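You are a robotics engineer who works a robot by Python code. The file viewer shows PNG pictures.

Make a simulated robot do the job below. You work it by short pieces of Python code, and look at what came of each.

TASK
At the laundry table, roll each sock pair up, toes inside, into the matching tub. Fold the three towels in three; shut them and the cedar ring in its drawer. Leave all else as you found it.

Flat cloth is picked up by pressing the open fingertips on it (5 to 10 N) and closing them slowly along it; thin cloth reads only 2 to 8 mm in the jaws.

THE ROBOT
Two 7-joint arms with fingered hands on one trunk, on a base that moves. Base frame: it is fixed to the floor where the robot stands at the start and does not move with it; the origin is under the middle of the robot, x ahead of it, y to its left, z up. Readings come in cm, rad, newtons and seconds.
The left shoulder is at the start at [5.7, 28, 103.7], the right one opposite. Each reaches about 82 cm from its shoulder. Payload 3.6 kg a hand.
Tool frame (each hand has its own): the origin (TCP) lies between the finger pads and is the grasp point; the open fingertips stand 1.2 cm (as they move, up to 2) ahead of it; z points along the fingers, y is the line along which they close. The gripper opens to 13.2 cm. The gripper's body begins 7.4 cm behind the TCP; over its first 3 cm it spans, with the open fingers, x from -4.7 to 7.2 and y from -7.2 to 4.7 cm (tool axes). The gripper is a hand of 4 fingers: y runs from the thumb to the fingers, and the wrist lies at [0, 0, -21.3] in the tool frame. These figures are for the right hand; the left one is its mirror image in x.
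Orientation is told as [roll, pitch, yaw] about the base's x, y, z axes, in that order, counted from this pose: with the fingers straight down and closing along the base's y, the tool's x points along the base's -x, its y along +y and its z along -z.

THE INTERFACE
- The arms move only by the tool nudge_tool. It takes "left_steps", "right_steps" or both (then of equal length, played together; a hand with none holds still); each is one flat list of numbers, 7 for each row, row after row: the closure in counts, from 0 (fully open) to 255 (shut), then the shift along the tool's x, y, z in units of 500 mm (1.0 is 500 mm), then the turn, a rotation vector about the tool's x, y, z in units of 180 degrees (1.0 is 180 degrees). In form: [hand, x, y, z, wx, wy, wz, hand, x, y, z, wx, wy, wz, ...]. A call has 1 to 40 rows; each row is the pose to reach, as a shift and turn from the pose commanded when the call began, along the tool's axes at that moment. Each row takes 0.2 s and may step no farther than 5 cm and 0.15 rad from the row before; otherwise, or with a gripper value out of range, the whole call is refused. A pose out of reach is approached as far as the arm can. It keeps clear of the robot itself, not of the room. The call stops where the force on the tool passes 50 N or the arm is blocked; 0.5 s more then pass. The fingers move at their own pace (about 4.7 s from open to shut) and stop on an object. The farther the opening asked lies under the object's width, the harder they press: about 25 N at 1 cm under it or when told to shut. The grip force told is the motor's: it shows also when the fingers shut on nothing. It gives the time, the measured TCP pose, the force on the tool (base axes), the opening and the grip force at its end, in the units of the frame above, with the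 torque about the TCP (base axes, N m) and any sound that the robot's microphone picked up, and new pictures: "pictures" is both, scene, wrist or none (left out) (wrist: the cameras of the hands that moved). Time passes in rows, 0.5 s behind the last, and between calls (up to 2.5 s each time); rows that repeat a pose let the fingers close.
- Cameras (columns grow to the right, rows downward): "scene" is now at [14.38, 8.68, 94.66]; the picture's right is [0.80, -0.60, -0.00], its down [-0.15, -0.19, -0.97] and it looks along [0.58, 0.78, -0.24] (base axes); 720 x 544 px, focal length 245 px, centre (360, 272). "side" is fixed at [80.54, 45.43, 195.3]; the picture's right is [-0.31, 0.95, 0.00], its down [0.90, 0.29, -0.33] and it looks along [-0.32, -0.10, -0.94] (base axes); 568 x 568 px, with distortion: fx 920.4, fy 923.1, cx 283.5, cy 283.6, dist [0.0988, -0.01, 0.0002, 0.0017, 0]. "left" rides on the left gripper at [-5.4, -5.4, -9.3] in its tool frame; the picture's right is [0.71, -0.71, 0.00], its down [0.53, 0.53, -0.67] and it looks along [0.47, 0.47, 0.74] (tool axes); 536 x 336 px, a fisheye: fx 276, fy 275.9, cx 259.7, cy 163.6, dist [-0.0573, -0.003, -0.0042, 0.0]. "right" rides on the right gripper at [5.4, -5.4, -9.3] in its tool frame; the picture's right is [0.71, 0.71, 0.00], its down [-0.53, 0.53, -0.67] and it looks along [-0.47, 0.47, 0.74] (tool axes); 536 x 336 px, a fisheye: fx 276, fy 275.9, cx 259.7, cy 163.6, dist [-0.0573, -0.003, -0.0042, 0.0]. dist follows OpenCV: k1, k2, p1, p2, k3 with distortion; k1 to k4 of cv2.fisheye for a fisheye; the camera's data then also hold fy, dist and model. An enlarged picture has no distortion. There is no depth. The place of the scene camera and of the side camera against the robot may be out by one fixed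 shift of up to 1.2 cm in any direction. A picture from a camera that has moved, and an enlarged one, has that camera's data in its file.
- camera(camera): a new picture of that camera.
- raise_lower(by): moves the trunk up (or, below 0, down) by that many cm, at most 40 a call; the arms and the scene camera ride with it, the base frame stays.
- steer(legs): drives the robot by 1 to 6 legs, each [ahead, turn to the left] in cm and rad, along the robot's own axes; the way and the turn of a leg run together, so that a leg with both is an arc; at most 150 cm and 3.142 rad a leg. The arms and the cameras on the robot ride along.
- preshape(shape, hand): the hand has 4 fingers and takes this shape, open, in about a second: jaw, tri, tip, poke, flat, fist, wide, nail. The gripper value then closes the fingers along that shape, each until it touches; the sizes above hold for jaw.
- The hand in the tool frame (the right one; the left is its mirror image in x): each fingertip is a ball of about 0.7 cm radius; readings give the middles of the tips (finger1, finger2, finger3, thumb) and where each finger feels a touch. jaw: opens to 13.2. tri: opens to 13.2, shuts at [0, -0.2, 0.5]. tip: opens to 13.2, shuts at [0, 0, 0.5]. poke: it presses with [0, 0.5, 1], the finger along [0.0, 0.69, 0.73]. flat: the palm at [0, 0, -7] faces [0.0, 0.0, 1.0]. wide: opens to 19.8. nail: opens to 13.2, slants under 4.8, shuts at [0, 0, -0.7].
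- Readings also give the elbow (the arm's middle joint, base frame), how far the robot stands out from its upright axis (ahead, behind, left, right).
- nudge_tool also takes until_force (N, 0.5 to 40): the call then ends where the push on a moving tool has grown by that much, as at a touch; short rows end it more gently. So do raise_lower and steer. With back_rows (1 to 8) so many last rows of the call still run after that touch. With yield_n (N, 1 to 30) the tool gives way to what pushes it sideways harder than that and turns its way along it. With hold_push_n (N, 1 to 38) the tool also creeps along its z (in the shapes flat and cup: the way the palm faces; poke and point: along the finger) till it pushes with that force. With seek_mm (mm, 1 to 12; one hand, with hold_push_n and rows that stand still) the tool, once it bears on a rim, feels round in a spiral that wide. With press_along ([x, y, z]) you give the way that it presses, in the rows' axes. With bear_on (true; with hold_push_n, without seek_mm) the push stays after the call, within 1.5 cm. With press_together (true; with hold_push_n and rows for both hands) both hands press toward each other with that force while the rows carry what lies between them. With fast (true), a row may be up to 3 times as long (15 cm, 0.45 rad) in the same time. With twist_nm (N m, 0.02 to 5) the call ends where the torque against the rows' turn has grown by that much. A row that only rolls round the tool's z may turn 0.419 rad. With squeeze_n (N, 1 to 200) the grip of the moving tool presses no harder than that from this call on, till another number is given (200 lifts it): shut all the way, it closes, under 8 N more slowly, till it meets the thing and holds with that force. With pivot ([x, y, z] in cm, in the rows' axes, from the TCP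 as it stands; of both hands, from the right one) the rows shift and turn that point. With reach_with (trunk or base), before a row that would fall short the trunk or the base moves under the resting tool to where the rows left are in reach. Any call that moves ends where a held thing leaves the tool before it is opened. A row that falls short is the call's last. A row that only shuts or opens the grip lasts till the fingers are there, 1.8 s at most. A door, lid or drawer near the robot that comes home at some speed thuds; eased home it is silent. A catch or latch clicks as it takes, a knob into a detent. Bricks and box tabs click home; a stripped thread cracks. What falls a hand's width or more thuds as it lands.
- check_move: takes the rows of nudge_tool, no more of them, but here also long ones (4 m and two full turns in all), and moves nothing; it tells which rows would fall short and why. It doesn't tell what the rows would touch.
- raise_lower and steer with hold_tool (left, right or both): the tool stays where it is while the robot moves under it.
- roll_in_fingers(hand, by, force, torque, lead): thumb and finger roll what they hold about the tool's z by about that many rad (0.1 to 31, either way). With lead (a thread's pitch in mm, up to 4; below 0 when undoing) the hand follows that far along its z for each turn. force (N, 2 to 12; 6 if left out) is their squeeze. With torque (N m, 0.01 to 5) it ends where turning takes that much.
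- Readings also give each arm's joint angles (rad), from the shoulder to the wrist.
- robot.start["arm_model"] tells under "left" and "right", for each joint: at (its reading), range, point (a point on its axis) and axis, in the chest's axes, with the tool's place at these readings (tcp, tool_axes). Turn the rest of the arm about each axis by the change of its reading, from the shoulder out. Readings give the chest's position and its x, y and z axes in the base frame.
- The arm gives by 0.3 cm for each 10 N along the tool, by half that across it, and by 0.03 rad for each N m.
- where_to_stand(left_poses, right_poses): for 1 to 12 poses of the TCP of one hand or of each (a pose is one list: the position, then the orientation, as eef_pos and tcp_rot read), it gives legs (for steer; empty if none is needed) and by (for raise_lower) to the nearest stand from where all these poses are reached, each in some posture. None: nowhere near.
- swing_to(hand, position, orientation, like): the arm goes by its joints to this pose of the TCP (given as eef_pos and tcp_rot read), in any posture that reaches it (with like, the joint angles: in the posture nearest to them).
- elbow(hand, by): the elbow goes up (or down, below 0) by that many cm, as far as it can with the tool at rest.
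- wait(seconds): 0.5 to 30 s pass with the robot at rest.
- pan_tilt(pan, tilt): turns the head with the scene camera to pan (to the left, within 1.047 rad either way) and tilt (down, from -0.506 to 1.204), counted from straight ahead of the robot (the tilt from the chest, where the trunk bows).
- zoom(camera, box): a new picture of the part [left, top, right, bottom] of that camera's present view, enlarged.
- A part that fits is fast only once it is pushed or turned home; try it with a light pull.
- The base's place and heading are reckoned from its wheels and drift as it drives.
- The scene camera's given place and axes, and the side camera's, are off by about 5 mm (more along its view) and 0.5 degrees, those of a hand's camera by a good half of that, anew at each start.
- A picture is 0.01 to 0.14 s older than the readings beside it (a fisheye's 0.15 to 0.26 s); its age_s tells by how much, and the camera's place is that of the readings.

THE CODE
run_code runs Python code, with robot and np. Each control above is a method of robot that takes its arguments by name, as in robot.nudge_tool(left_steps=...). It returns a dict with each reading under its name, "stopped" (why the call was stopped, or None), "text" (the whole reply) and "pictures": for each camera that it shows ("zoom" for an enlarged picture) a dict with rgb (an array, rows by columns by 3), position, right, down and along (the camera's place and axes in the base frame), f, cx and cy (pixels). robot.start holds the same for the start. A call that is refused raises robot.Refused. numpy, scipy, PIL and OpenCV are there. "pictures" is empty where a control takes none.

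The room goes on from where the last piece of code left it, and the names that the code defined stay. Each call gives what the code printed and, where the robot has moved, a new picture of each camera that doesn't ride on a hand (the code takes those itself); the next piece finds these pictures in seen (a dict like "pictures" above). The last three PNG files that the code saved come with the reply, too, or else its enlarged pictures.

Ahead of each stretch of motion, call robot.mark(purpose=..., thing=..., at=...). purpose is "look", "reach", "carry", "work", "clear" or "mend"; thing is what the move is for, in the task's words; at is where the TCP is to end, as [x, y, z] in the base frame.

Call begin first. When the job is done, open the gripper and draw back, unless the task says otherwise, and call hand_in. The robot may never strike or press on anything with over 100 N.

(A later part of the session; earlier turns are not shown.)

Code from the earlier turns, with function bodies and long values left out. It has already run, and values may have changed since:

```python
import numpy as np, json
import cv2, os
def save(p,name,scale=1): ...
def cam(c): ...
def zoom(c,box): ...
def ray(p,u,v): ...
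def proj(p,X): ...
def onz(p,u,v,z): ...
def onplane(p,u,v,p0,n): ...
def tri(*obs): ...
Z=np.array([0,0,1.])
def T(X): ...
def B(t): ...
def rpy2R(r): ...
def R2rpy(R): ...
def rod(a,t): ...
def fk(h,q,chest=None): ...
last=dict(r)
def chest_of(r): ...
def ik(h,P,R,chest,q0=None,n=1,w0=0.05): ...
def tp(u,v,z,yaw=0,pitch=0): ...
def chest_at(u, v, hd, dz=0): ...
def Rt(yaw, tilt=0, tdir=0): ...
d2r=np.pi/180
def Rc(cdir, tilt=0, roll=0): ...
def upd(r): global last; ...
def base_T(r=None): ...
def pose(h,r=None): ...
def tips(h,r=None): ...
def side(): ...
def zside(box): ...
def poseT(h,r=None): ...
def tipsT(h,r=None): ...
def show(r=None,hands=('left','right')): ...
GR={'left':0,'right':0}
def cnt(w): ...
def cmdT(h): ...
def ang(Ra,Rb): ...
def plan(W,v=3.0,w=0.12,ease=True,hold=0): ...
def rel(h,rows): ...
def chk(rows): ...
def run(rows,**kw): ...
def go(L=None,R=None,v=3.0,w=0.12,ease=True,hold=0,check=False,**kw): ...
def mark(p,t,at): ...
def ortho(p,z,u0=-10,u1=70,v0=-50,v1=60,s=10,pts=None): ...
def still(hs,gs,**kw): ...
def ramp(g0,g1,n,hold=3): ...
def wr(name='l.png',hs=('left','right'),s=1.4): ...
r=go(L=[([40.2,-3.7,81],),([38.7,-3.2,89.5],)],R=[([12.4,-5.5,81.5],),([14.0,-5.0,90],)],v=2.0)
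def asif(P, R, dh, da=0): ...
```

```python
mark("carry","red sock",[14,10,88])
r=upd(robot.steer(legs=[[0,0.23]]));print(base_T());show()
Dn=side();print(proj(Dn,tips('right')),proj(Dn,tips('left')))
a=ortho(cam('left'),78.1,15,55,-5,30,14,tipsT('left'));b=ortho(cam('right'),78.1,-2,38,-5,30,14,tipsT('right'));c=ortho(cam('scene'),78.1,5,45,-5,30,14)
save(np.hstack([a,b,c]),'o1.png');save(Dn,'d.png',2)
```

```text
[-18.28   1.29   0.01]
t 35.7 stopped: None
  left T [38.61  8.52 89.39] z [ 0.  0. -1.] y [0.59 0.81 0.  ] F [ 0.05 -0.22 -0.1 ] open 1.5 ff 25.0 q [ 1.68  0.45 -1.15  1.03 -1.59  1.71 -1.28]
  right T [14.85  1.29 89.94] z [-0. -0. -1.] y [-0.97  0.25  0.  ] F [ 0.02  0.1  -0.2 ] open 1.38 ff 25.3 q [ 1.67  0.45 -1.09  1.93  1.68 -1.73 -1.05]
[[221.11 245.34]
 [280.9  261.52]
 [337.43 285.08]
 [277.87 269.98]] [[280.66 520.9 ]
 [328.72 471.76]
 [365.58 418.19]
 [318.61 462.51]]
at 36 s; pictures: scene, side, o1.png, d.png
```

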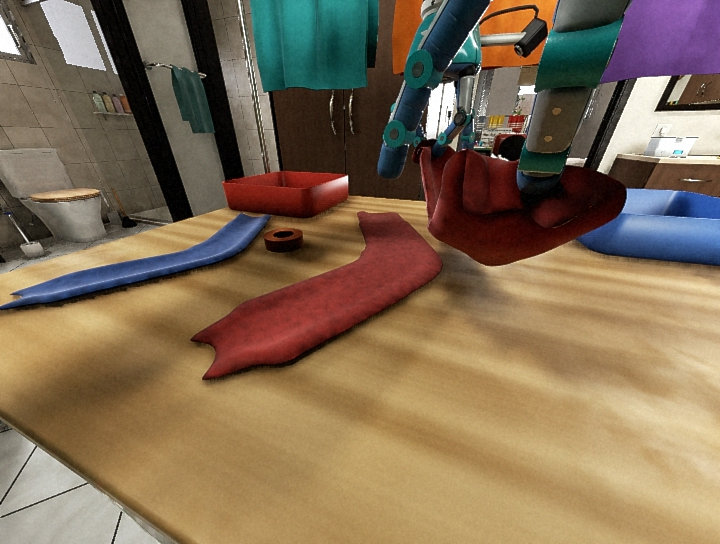

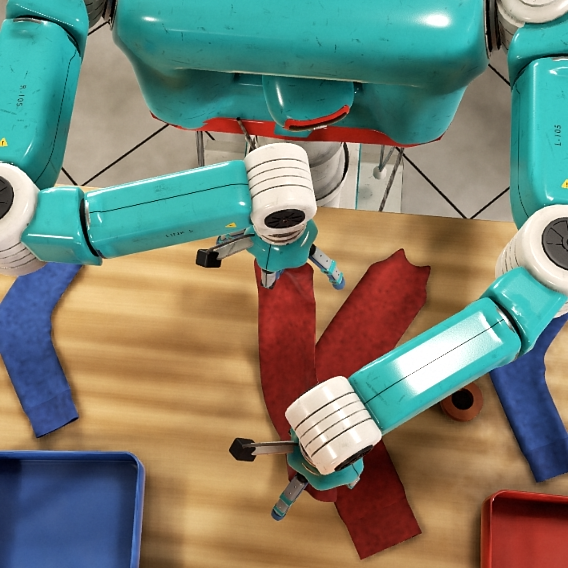

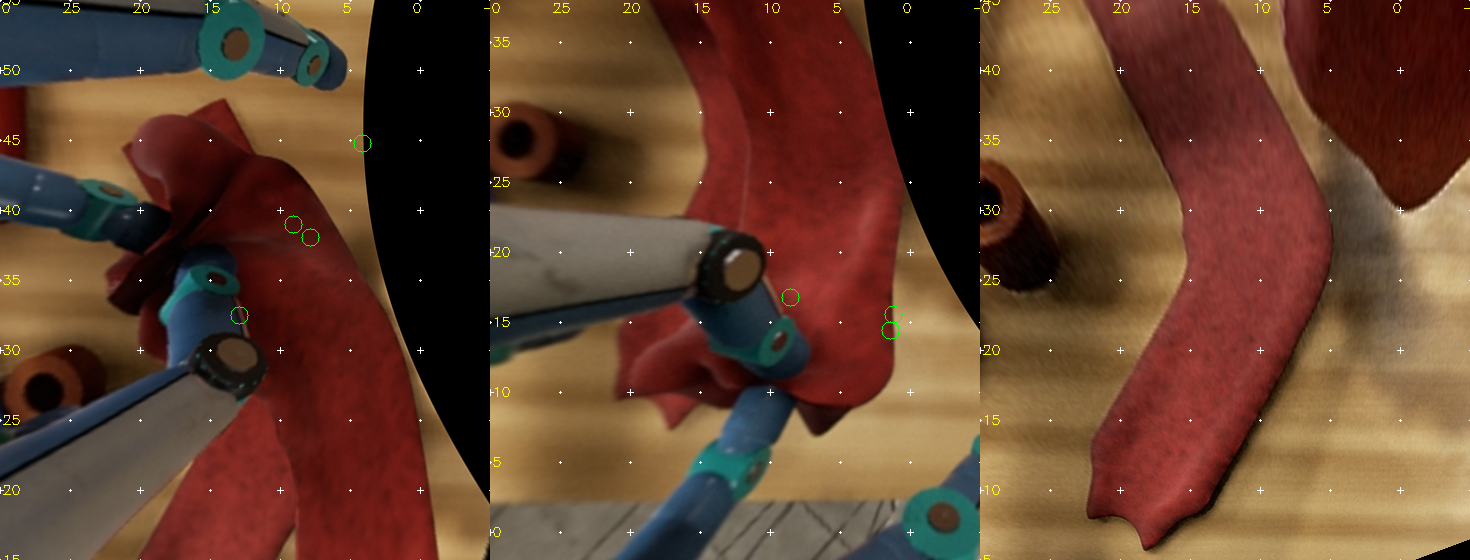

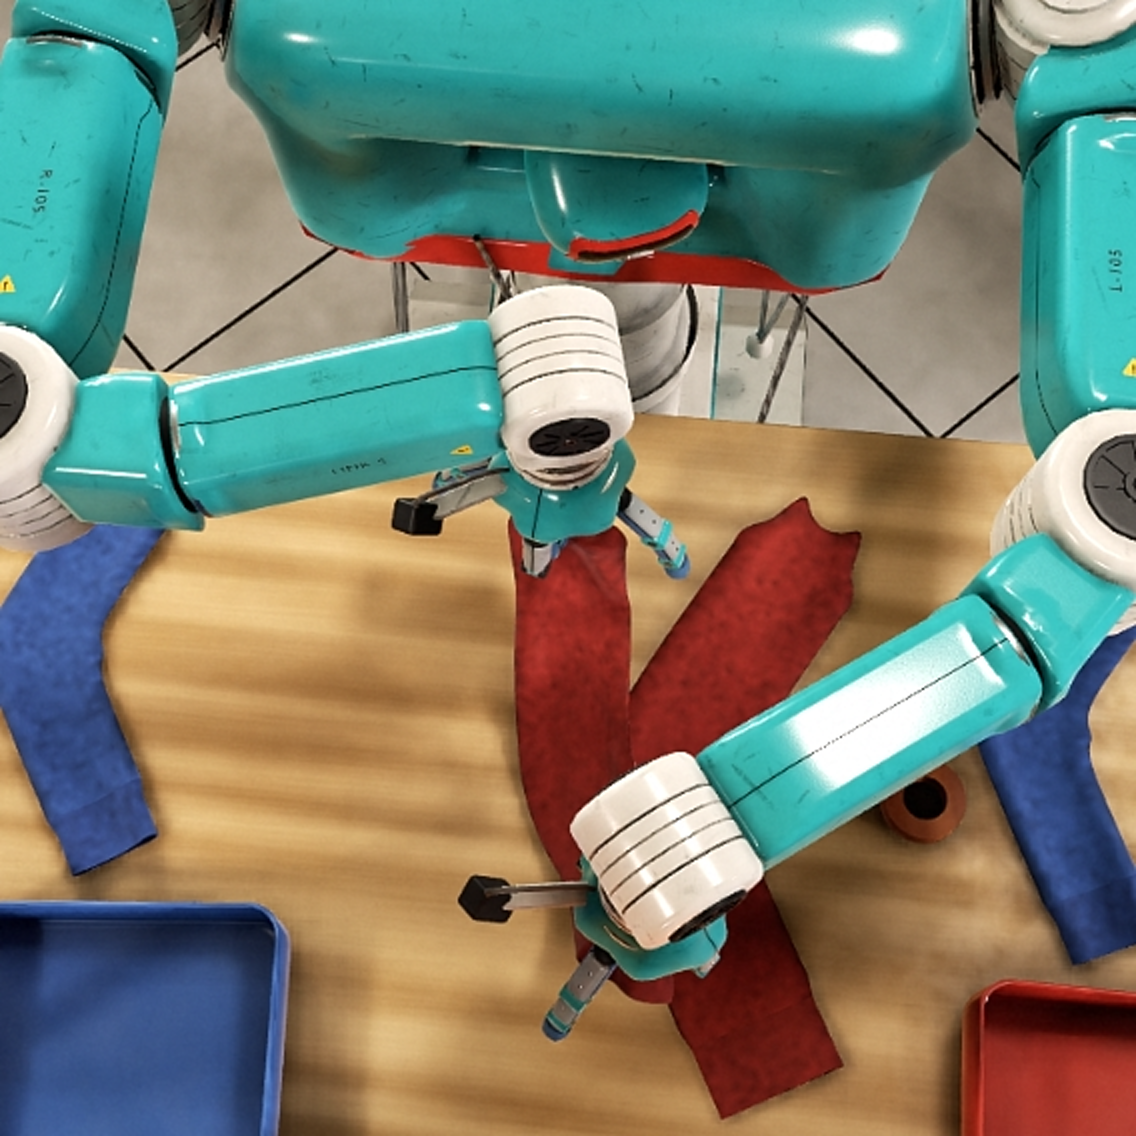

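```python
mark("carry","red sock",[14.8,14.9,80.2])
RL=Rc(0.67);RR_=Rc(-0.53+np.pi)
rows=go(L=[([39,8.3,87.5],Rc(0.8)),([39.1,9.2,85],),([39.2,12.6,82.5],RL),([39.3,14.85,80.0],)],R=[([15,7.6,88],RR_),([15,9.2,85.5],),([14.9,12.6,83],),([14.8,14.9,80.4],)],v=1.6,check=True)
r=run(rows);show()
wr()
save(ortho(side(),78.6,u0=-5,u1=52,v0=-10,v1=35,s=14),'o1.png')
```

```text
12 rows: every row is in reach
left fingertips at the last pose, as now bent (base frame): [[70.6, 47.5, 79.6], [65.1, 52.8, 79.9], [58.8, 56.9, 79.6], [64.2, 51.6, 79.8]]
right fingertips at the last pose, as now bent (base frame): [[38.6, 39.5, 80.0], [40.3, 46.9, 80.3], [43.0, 53.9, 80.0], [41.5, 46.5, 80.2]]
t 39.2 stopped: None
  left T [39.28 14.87 80.  ] z [-0.  0. -1.] y [0.78 0.62 0.  ] F [ 0.46 -0.21 -0.3 ] open 1.5 ff 25.1 q [ 1.5   0.56 -1.21  1.15 -1.66  1.56 -1.61]
  right T [14.81 14.9  80.41] z [ 0.01 -0.   -1.  ] y [-0.86  0.51 -0.  ] F [ 0.17 -0.14  0.3 ] open 1.38 ff 25.0 q [ 1.67  0.01 -1.27  1.42  1.48 -1.57 -0.87]
   > left joints allow a turn about the tool's z of: [1.396, -4.538]
   > right joints allow a turn about the tool's z of: [3.84, -2.094]
at 39 s; pictures: scene, side, l.png, o1.png
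```

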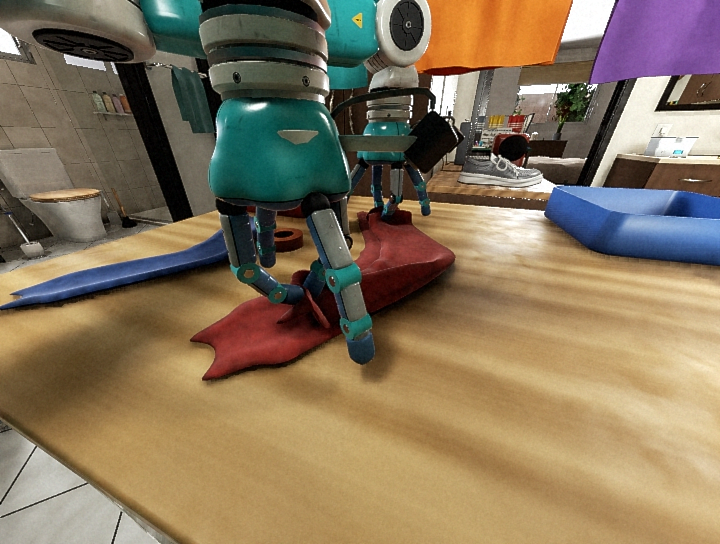

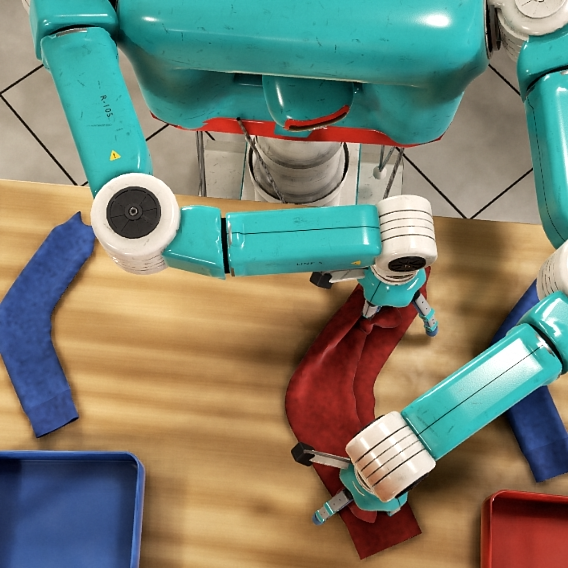

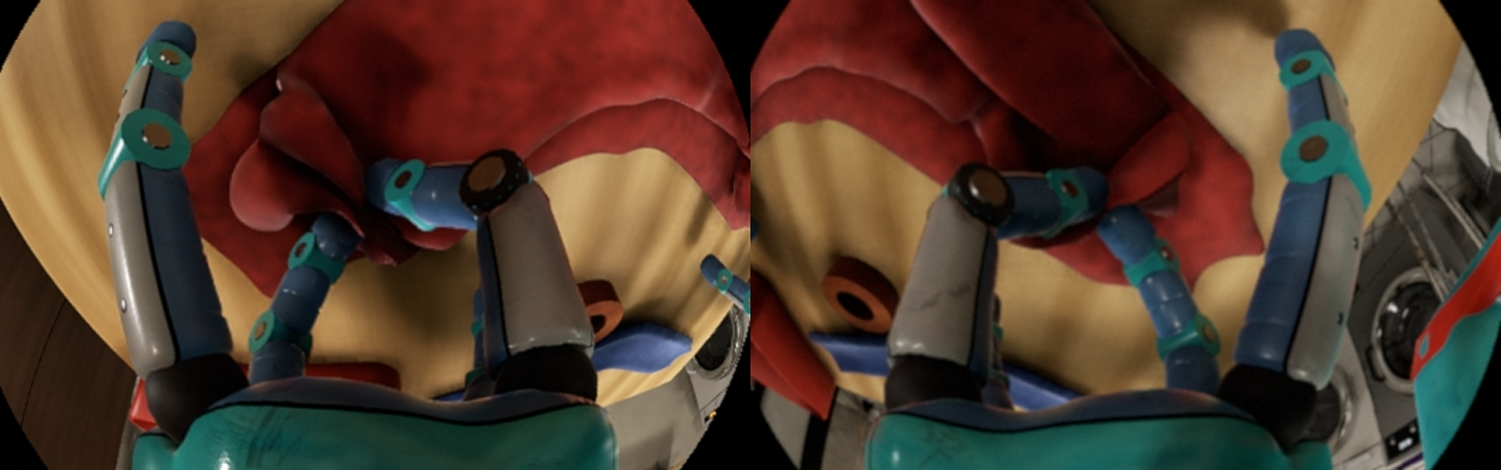

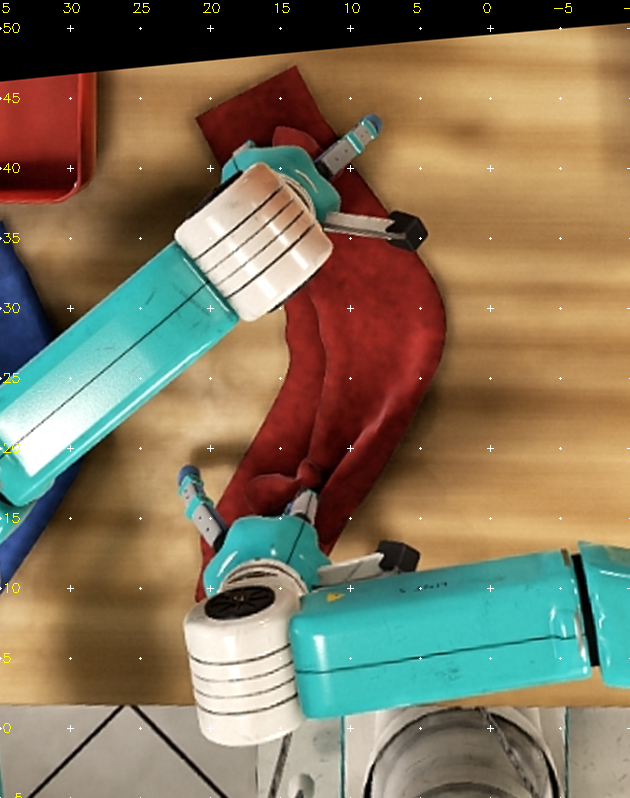

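```python
mark("carry","red sock",[12.4,16.5,80.3])
r=go(L=[([40.8,15.8,79.9],)],R=[([12.4,16.5,80.3],)],v=0.8);show()
wr()
save(ortho(side(),78.6,u0=-5,u1=52,v0=-10,v1=35,s=14),'o1.png')
```

```text
t 40.2 stopped: None
  left T [40.58 15.68 79.91] z [-0.  0. -1.] y [ 0.78  0.62 -0.  ] F [ 0.29 -0.07 -0.1 ] open 1.5 ff 24.7 q [ 1.5   0.55 -1.21  1.06 -1.66  1.56 -1.67]
  right T [13.22 15.92 80.4 ] z [ 0.01 -0.   -1.  ] y [-0.86  0.51 -0.  ] F [0.31 0.03 0.1 ] open 1.38 ff 24.6 q [ 1.68 -0.03 -1.27  1.42  1.48 -1.57 -0.83]
   > right hand out of reach, approached as far as the arm can: row 4 (row 4: the arm would meet the robot's body; short by 0.6 cm and 0.0 rad)
   > left joints allow a turn about the tool's z of: [1.222, -4.712]
   > right joints allow a turn about the tool's z of: [3.142, -0.524]
at 40 s; pictures: scene, side, l.png, o1.png
```

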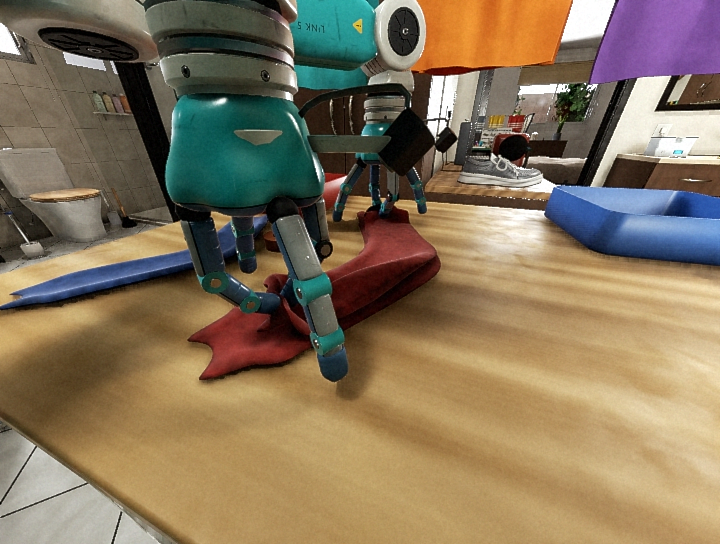

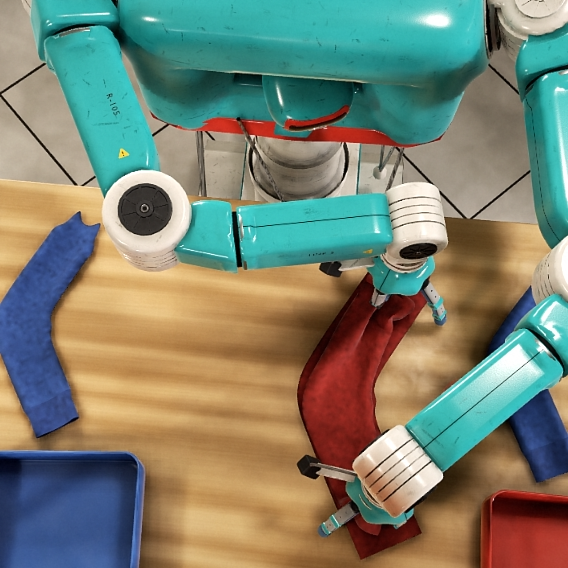

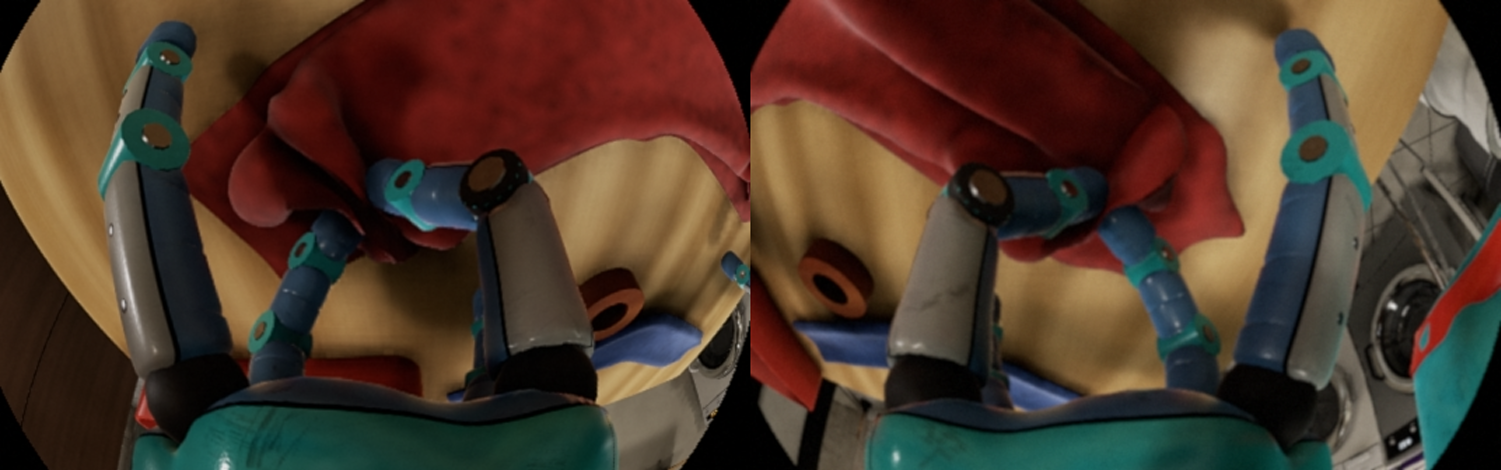

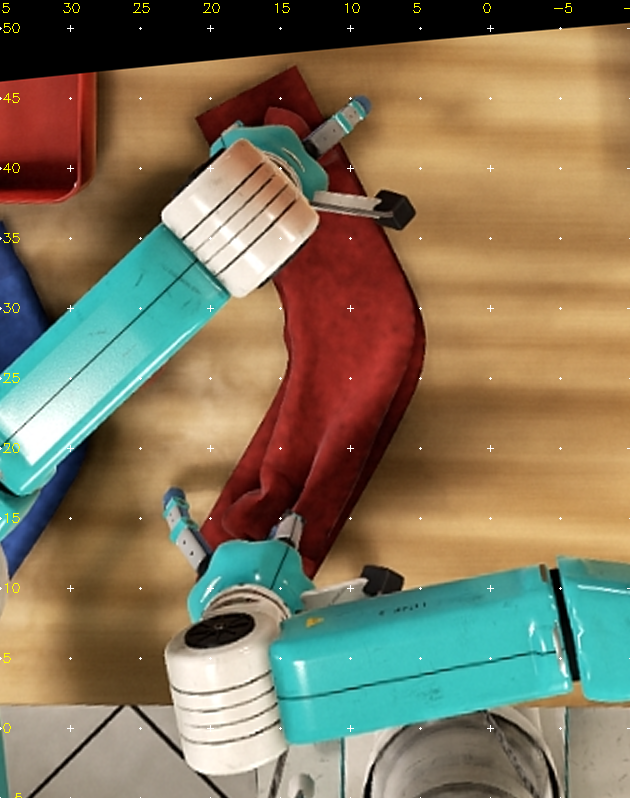

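```python
mark("clear","red sock",[13.2,15.9,84])
r=go(L=[([40.6,15.7,79.9],None,215),([41.6,16.5,80.0],None,cnt(7)),([41.6,16.8,84.5],)],R=[([13.25,15.9,80.4],None,215),([13.25,15.9,80.4],None,cnt(8)),([13.8,15.6,85],)],v=2);show()
wr()
save(ortho(side(),78.6,u0=-5,u1=52,v0=-10,v1=35,s=14),'o1.png')
```

```text
t 45.2 stopped: None
  left T [41.63 16.82 84.49] z [-0.  0. -1.] y [0.78 0.62 0.  ] F [ 0.27 -0.17 -0.1 ] open 6.86 ff 0.0 q [ 1.57  0.57 -1.19  1.01 -1.62  1.63 -1.72]
  right T [13.8  15.62 84.96] z [ 0.01 -0.   -1.  ] y [-0.86  0.51 -0.  ] F [-0.24 -0.15 -0.2 ] open 7.94 ff 0.0 q [ 1.74  0.   -1.19  1.43  1.54 -1.64 -0.84]
   > left joints allow a turn about the tool's z of: [1.222, -4.712]
   > right joints allow a turn about the tool's z of: [3.84, -2.094]
at 45 s; pictures: scene, side, l.png, o1.png
```

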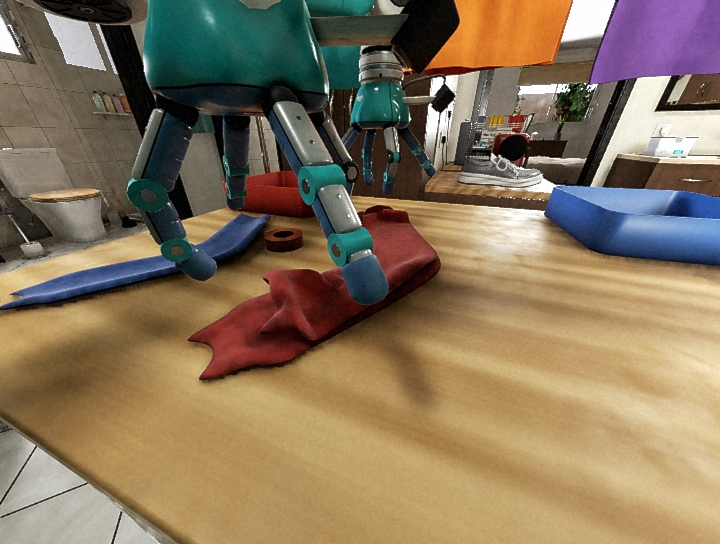

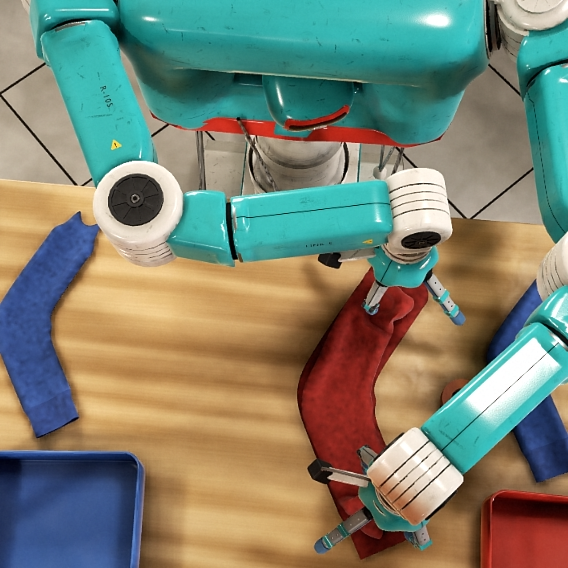

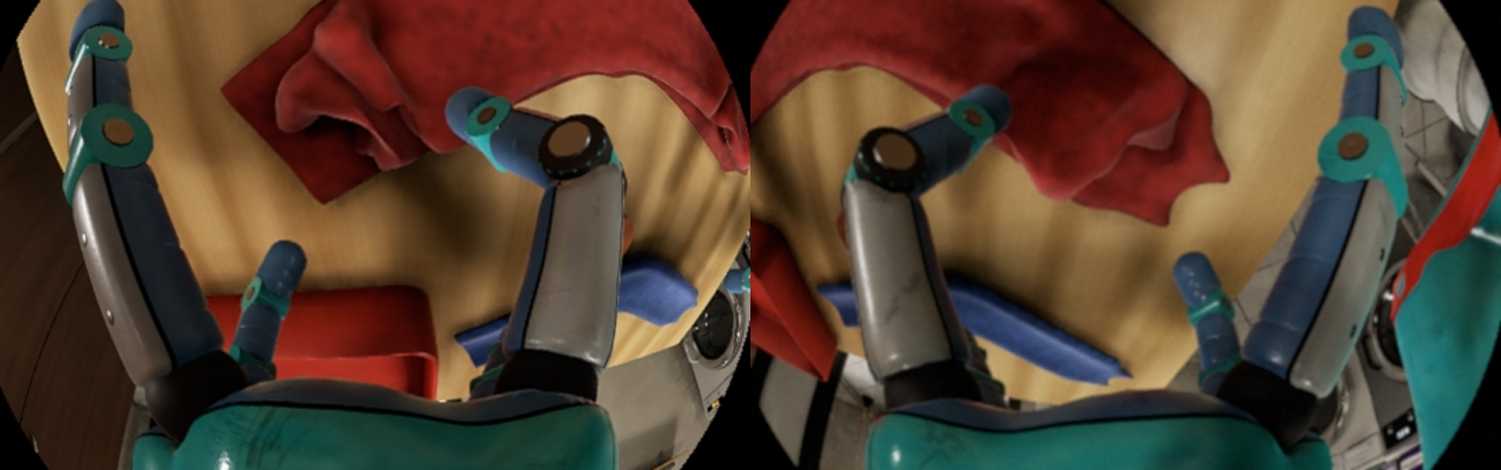

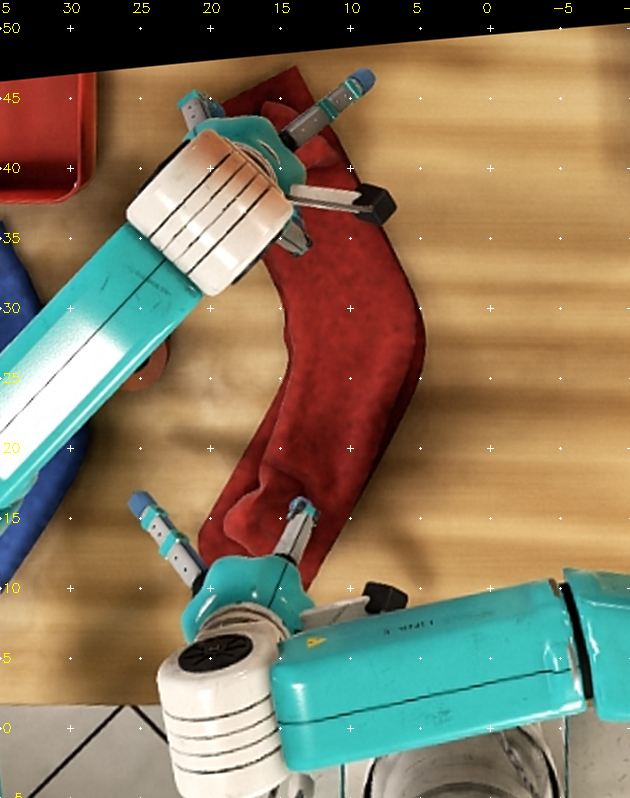

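```python
z=zoom('scene',[170,240,370,392]);save(z,'z1.png',1.3)
z=zoom('right',[160,0,400,190]);save(z,'z2.png',1.5)
z=zoom('left',[130,0,370,190]);save(z,'z3.png',1.5)
```

```text
at 45 s; pictures: z1.png, z2.png, z3.png
```

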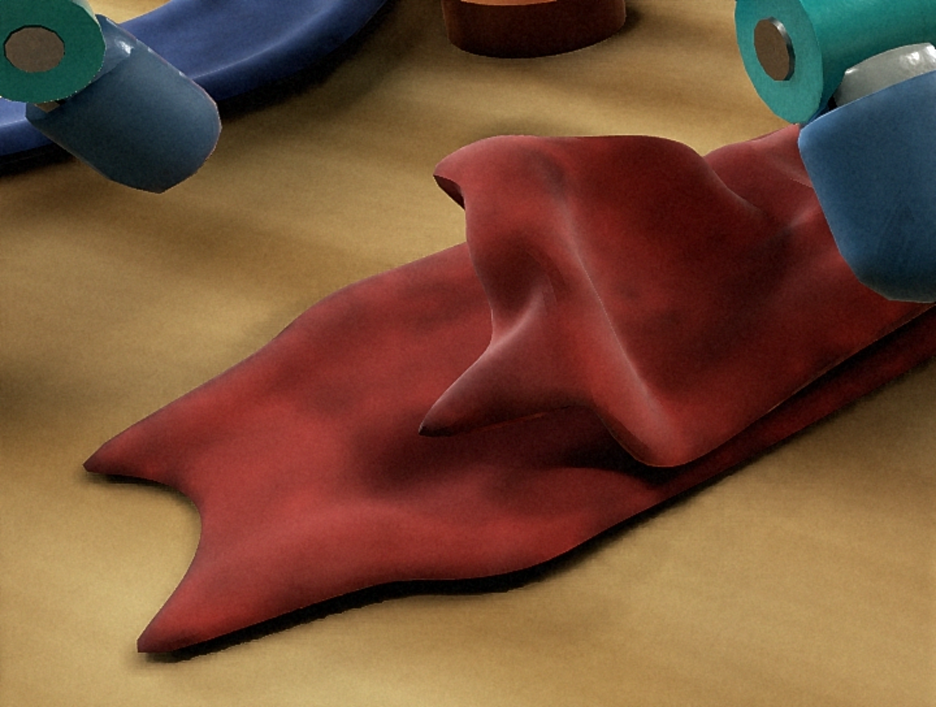

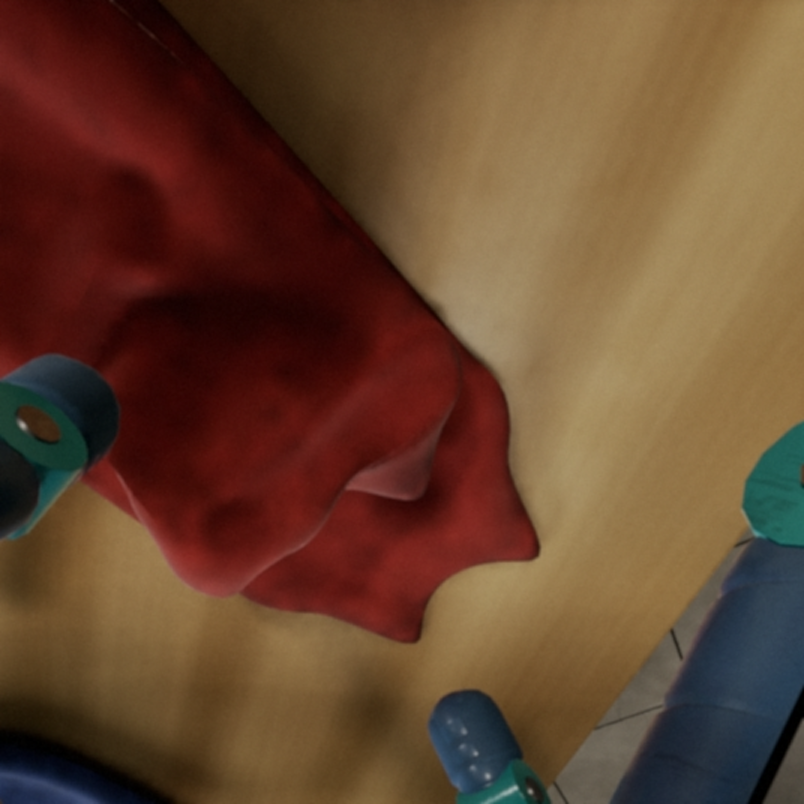

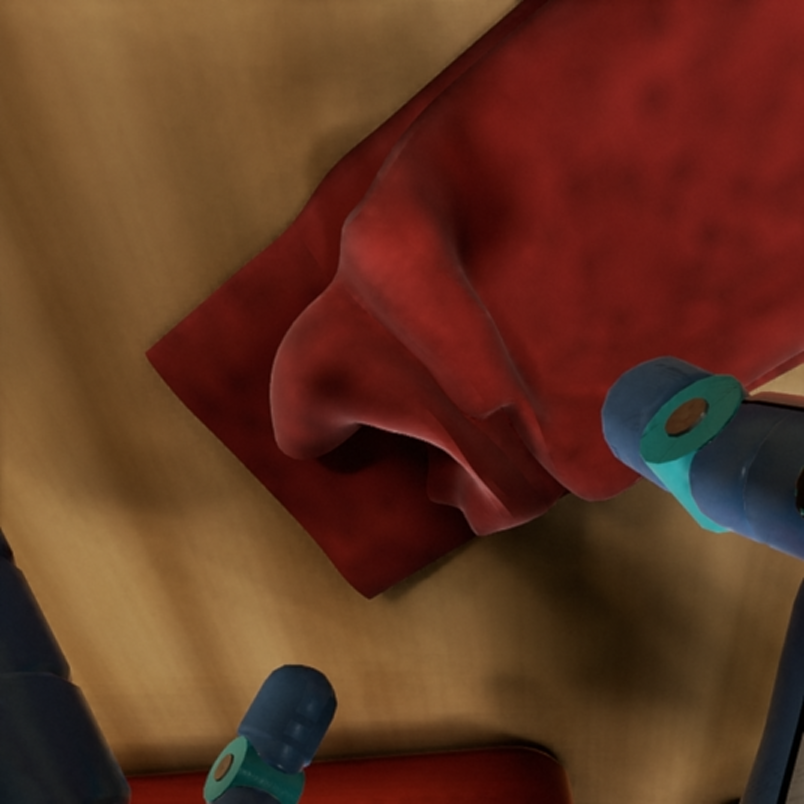

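```python
pr=cam('right');ps=cam('scene');pd=side()
for n,a,b in [('tipL',(188,340),(299,161)),('tipR',(199.5,379),(321,131)),('top tip',(260,333),(286,119)),('bunch L',(263,278),(226,141)),('bunch R',(311,340),(297,87))]:
    X,res=tri((ps,*a),(pr,*b));print(n,T(X),res)
a=ortho(pr,78.0,0,30,2,32,18);c=ortho(ps,78.0,0,30,2,32,18)
save(np.hstack([a,c]),'o1.png')
FD=-0.525
for ub in [-18.3,-22,-25]:
    ch=chest_at(ub,1.3,0);print(ub)
    for P,tl in [((11,17.3,80.5),25),((14,15.6,80),25),((19,12.7,82),-55),((18,13,81),40),((24,10,82),-50)]:
        e,q=ik('left',np.array(P),Rc(FD,0,tl*d2r),ch,np.array(last['left_joint angles']))[0];print('  ',P,tl,round(e,1),q)
```

```text
tipL [ 8.48 22.71 77.06] [0.61 0.61]
tipR [ 7.02 20.46 75.15] [0.62 0.62]
top tip [11.17 18.32 77.24] [0.09 0.09]
bunch L [14.98 19.95 79.95] [0.6 0.6]
bunch R [11.62 14.43 77.85] [0.76 0.76]
-18.3
   (11, 17.3, 80.5) 25 4.8 [ 0.76  0.66 -0.66  2.49 -2.13  1.99 -2.19]
   (14, 15.6, 80) 25 2.2 [ 0.72  0.6  -0.67  2.49 -2.29  1.99 -2.25]
   (19, 12.7, 82) -55 0.0 [ 1.71  0.34 -1.77  1.14 -0.81  1.99 -2.59]
   (18, 13, 81) 40 1.7 [ 0.41  0.21 -0.46  2.49 -2.84  1.98 -2.82]
   (24, 10, 82) -50 0.0 [ 1.82  0.13 -2.03  0.76 -0.66  1.99 -2.87]
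-22
   (11, 17.3, 80.5) 25 2.3 [ 0.68  0.63 -0.57  2.49 -2.25  1.99 -2.32]
   (14, 15.6, 80) 25 0.0 [ 0.99  0.91 -0.96  2.49 -2.21  1.61 -2.05]
   (19, 12.7, 82) -55 0.0 [ 1.83  0.18 -2.11  0.86 -0.6   1.99 -2.88]
   (18, 13, 81) 40 0.0 [ 1.21  1.   -1.28  2.48 -2.51  1.31 -1.83]
   (24, 10, 82) -50 1.7 [ 1.83  0.08 -2.16  0.6  -0.6   1.99 -2.98]
-25
   (11, 17.3, 80.5) 25 0.1 [ 0.63  0.6  -0.52  2.49 -2.34  1.99 -2.42]
   (14, 15.6, 80) 25 0.0 [ 1.28  1.03 -1.26  2.4  -2.14  1.33 -1.97]
   (19, 12.7, 82) -55 1.3 [ 1.85  0.13 -2.23  0.74 -0.54  1.99 -2.98]
   (18, 13, 81) 40 0.0 [ 1.22  1.   -1.27  2.38 -2.46  1.23 -1.9 ]
   (24, 10, 82) -50 3.5 [ 1.8   0.09 -2.06  0.54 -0.72  1.99 -2.98]
at 45 s; pictures: o1.png
```

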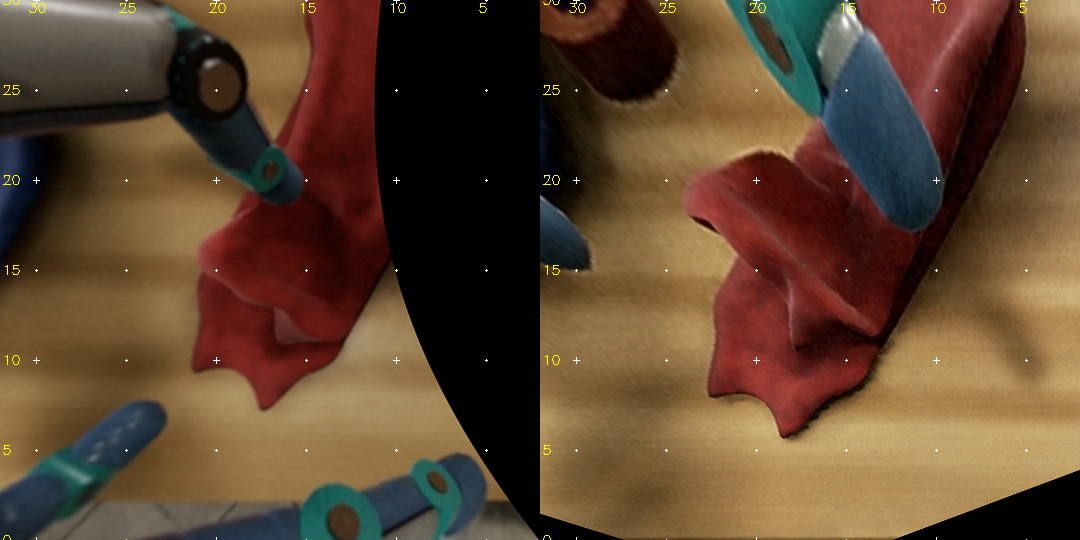

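```python
mark("reach","red sock pair",[13,16.6,84])
r=upd(robot.steer(legs=[[-5,0]]));print(base_T());show()
def Rs(d,a): return Rc(d+np.pi,0,a*d2r)
def dvec(d): return np.array([np.cos(d),np.sin(d),0])
N0=np.array([9.1,18.9,0]);dF=dvec(FD)
def SP(s,z,N=None,d=None): return (N0 if N is None else N)+s*(dF if d is None else d)+z*Z
rows=go(L=[([30,19,89],Rc(1.3)),([20,19,88],Rs(FD,-5)@rod(Z,0.4)),(SP(4.4,84),Rs(FD,-15),cnt(7.5))],R=[([14,2,90],Rc(2.2)),([14,-7,91],Rc(1.7)),([14,-12,91],Rc(1.5))],check=True)
seq=[(SP(4.4,80.4),Rs(FD,-15),100),(SP(5.8,79.3),Rs(FD,0),255),(SP(7,82.5),Rs(FD,15),255),(SP(10.5,84),Rs(FD,35),255),(SP(13.7,81.5),Rs(FD,50),255)]
print(chk({'left':rows['left'][::2]+seq}))
```

```text
[-23.25   1.28   0.01]
t 46.4 stopped: None
  left T [36.39 16.73 84.63] z [-0.  0. -1.] y [0.79 0.62 0.  ] F [-0.17 -0.27  0.  ] open 6.86 ff 0.1 q [ 1.57  0.57 -1.19  1.01 -1.62  1.63 -1.72]
  right T [ 8.58 15.58 85.  ] z [ 0.01 -0.   -1.  ] y [-0.86  0.51 -0.  ] F [-0.12 -0.07 -0.1 ] open 7.94 ff 0.0 q [ 1.74  0.   -1.19  1.43  1.53 -1.64 -0.84]
18 rows: every row is in reach
left fingertips at the last pose, as now bent (base frame): [[41.2, 57.4, 84.8], [35.0, 49.2, 82.4], [35.7, 39.1, 84.7], [42.6, 46.9, 84.5]]
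right fingertips at the last pose, as now bent (base frame): [[36.7, 18.9, 92.0], [45.5, 24.9, 90.5], [55.6, 21.9, 91.8], [47.0, 15.8, 90.5]]
left hand would fall short: row 9, 10, 11, 12, 14 (row 9: the arm would meet the other arm; short by 4.5 cm and 0.209 rad; the last pose is in reach with the trunk moved by -10.0 cm; with reach_with the robot looks for a place from which the rows are in reach)
left fingertips at the last pose, as now bent (base frame): [[51.0, 54.4, 82.0], [44.7, 46.3, 84.2], [45.3, 36.1, 81.9], [49.7, 44.7, 78.0]]
at 46 s; pictures: scene, side
```

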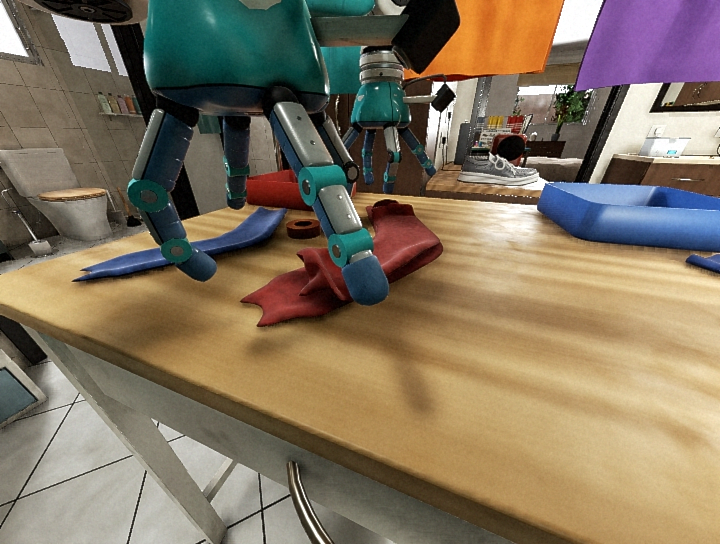

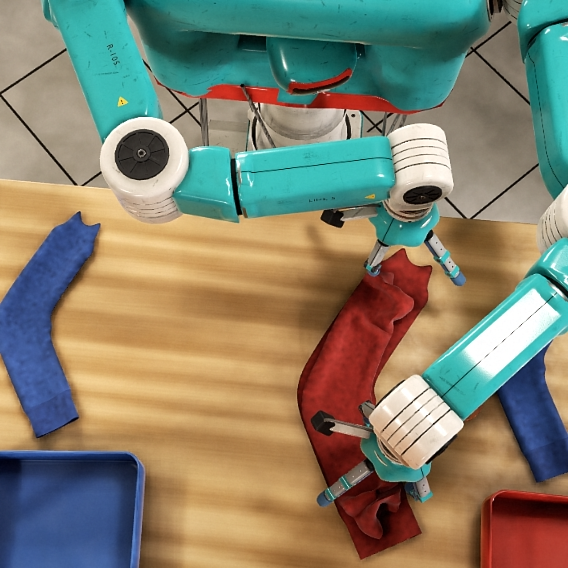

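```python
mark("reach","red sock pair",SP(4.4,84))
r=run(rows);show()
print(chk({'left':seq}))
print(tipsT('left'))
wr()
a=ortho(cam('left'),78.0,0,30,2,32,18,tipsT('left'));c=ortho(cam('right'),78.0,0,30,2,32,18,tipsT('left'))
save(np.hstack([a,c]),'o1.png')
```

```text
t 50.3 stopped: None
  left T [12.99 16.7  83.95] z [ 0.23 -0.13 -0.97] y [-0.83  0.48 -0.26] F [ 0.02  0.1  -0.9 ] open 7.41 ff 0.1 q [ 1.34  1.02 -1.1   2.39 -1.81  1.5   1.11]
  right T [ 14.06 -12.01  91.  ] z [ 0.  0. -1.] y [0.07 1.   0.  ] F [ 0.19 -0.05  0.  ] open 7.94 ff 0.1 q [ 1.57  0.9  -1.07  2.09  1.75 -1.7   0.05]
   > left joints allow a turn about the tool's z of: [4.189, -1.92]
   > right joints allow a turn about the tool's z of: [2.967, -2.967]
every row is in reach
left fingertips at the last pose, as now bent (base frame): [[50.9, 54.4, 82.0], [44.4, 46.3, 84.5], [45.3, 36.1, 81.9], [49.8, 44.7, 77.7]]
[[17.61 25.13 84.92]
 [ 9.42 18.78 82.26]
 [ 8.02  8.62 84.71]
 [16.86 14.46 84.57]]
at 50 s; pictures: scene, side, l.png, o1.png
```

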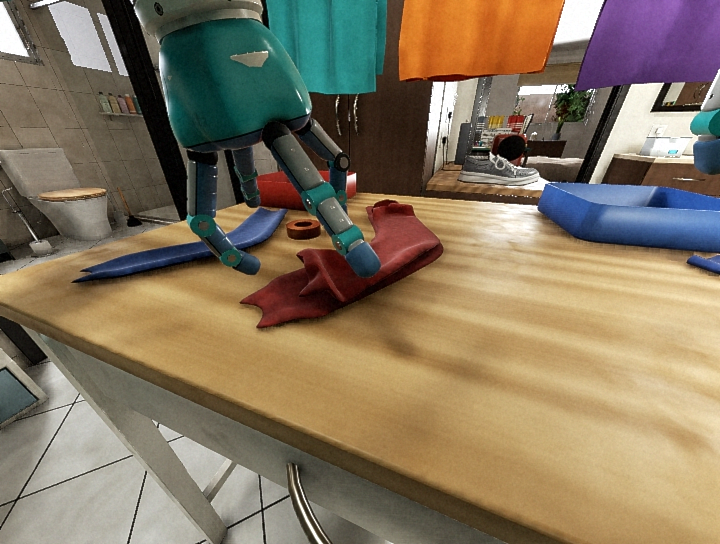

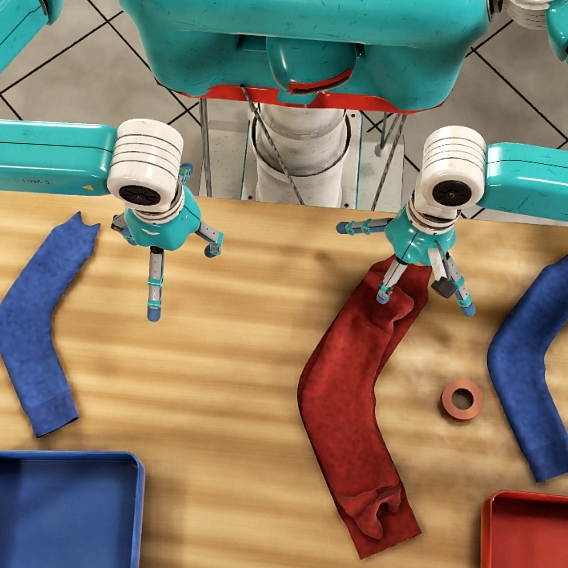

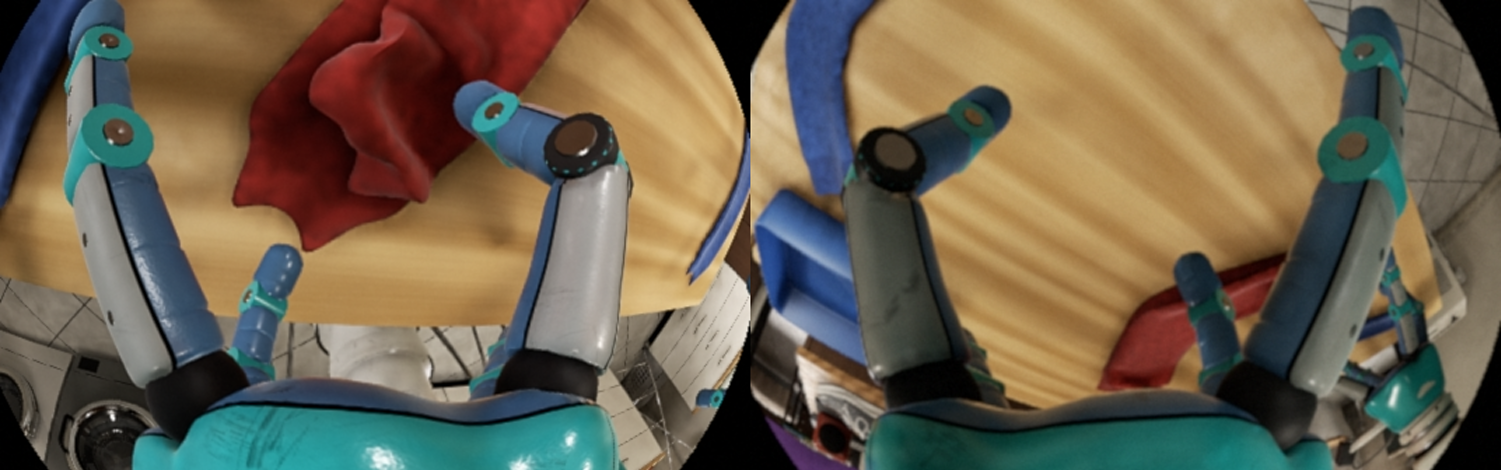

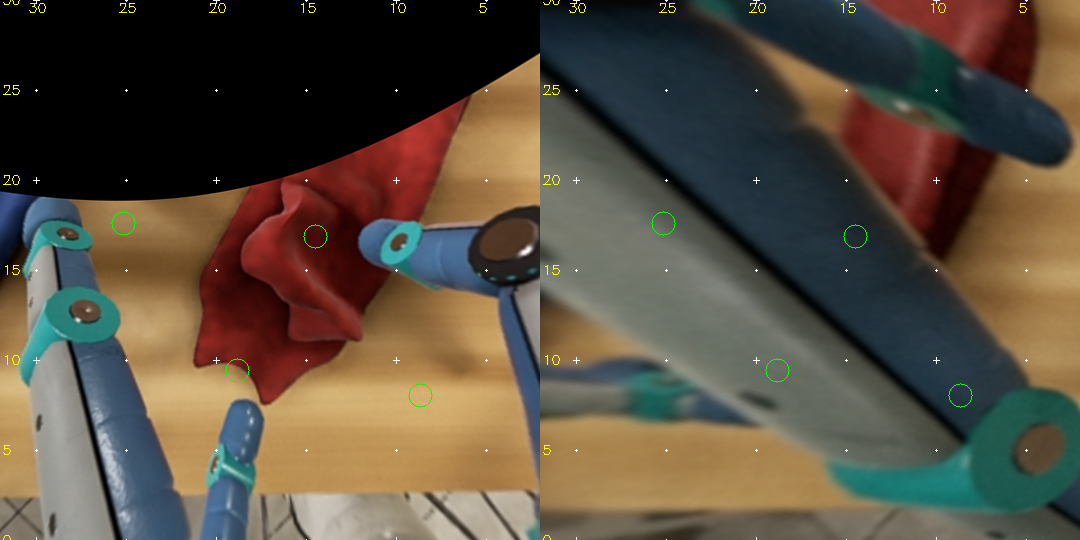

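```python
mark("reach","red sock pair",SP(5.0,80.2))
r=go(L=[(SP(5.0,81.5),),(SP(5.0,79.6),)],v=1.0,until_force=3);show(hands=['left']);print(tipsT('left'))
def views(h='left',box=None,name='v.png'):
    p,_=pose(h);ps=cam('scene');c=proj(ps,p)[0]
    dist=np.linalg.norm(p-ps['position']);hw=max(60,min(200,245*13/dist*1.2))
    x0=int(np.clip(c[0]-hw,0,720-2*hw));y0=int(np.clip(c[1]-hw*0.756,0,544-2*hw*0.756))
    z=zoom('scene',box or [x0,y0,int(x0+2*hw),int(y0+2*hw*0.756)])['rgb']
    w=cam(h)['rgb'];w=cv2.resize(w,(int(536*z.shape[0]/336),z.shape[0]),interpolation=cv2.INTER_CUBIC)
    save(np.hstack([z,w]),name)
views()
```

```text
t 52.8 stopped: stopped in row 6 (left hand): the force on the tool changed by as much as was asked; the commanded pose now lies on the row's line, as far along as the tool got
  left T [13.39 16.37 80.27] z [ 0.23 -0.13 -0.97] y [-0.83  0.49 -0.26] F [0.29 0.34 0.3 ] open 7.36 ff 0.0 q [ 1.27  0.98 -1.16  2.36 -1.93  1.47  1.1 ]
   > left joints allow a turn about the tool's z of: [4.189, -2.094]
   > stopped in row 6 (left hand): the force on the tool changed by as much as was asked; the commanded pose now lies on the row's line, as far along as the tool got
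[[18.03 24.79 81.26]
 [ 9.95 18.33 78.7 ]
 [ 8.41  8.3  81.02]
 [17.26 14.12 80.89]]
at 53 s; pictures: scene, side, v.png
```

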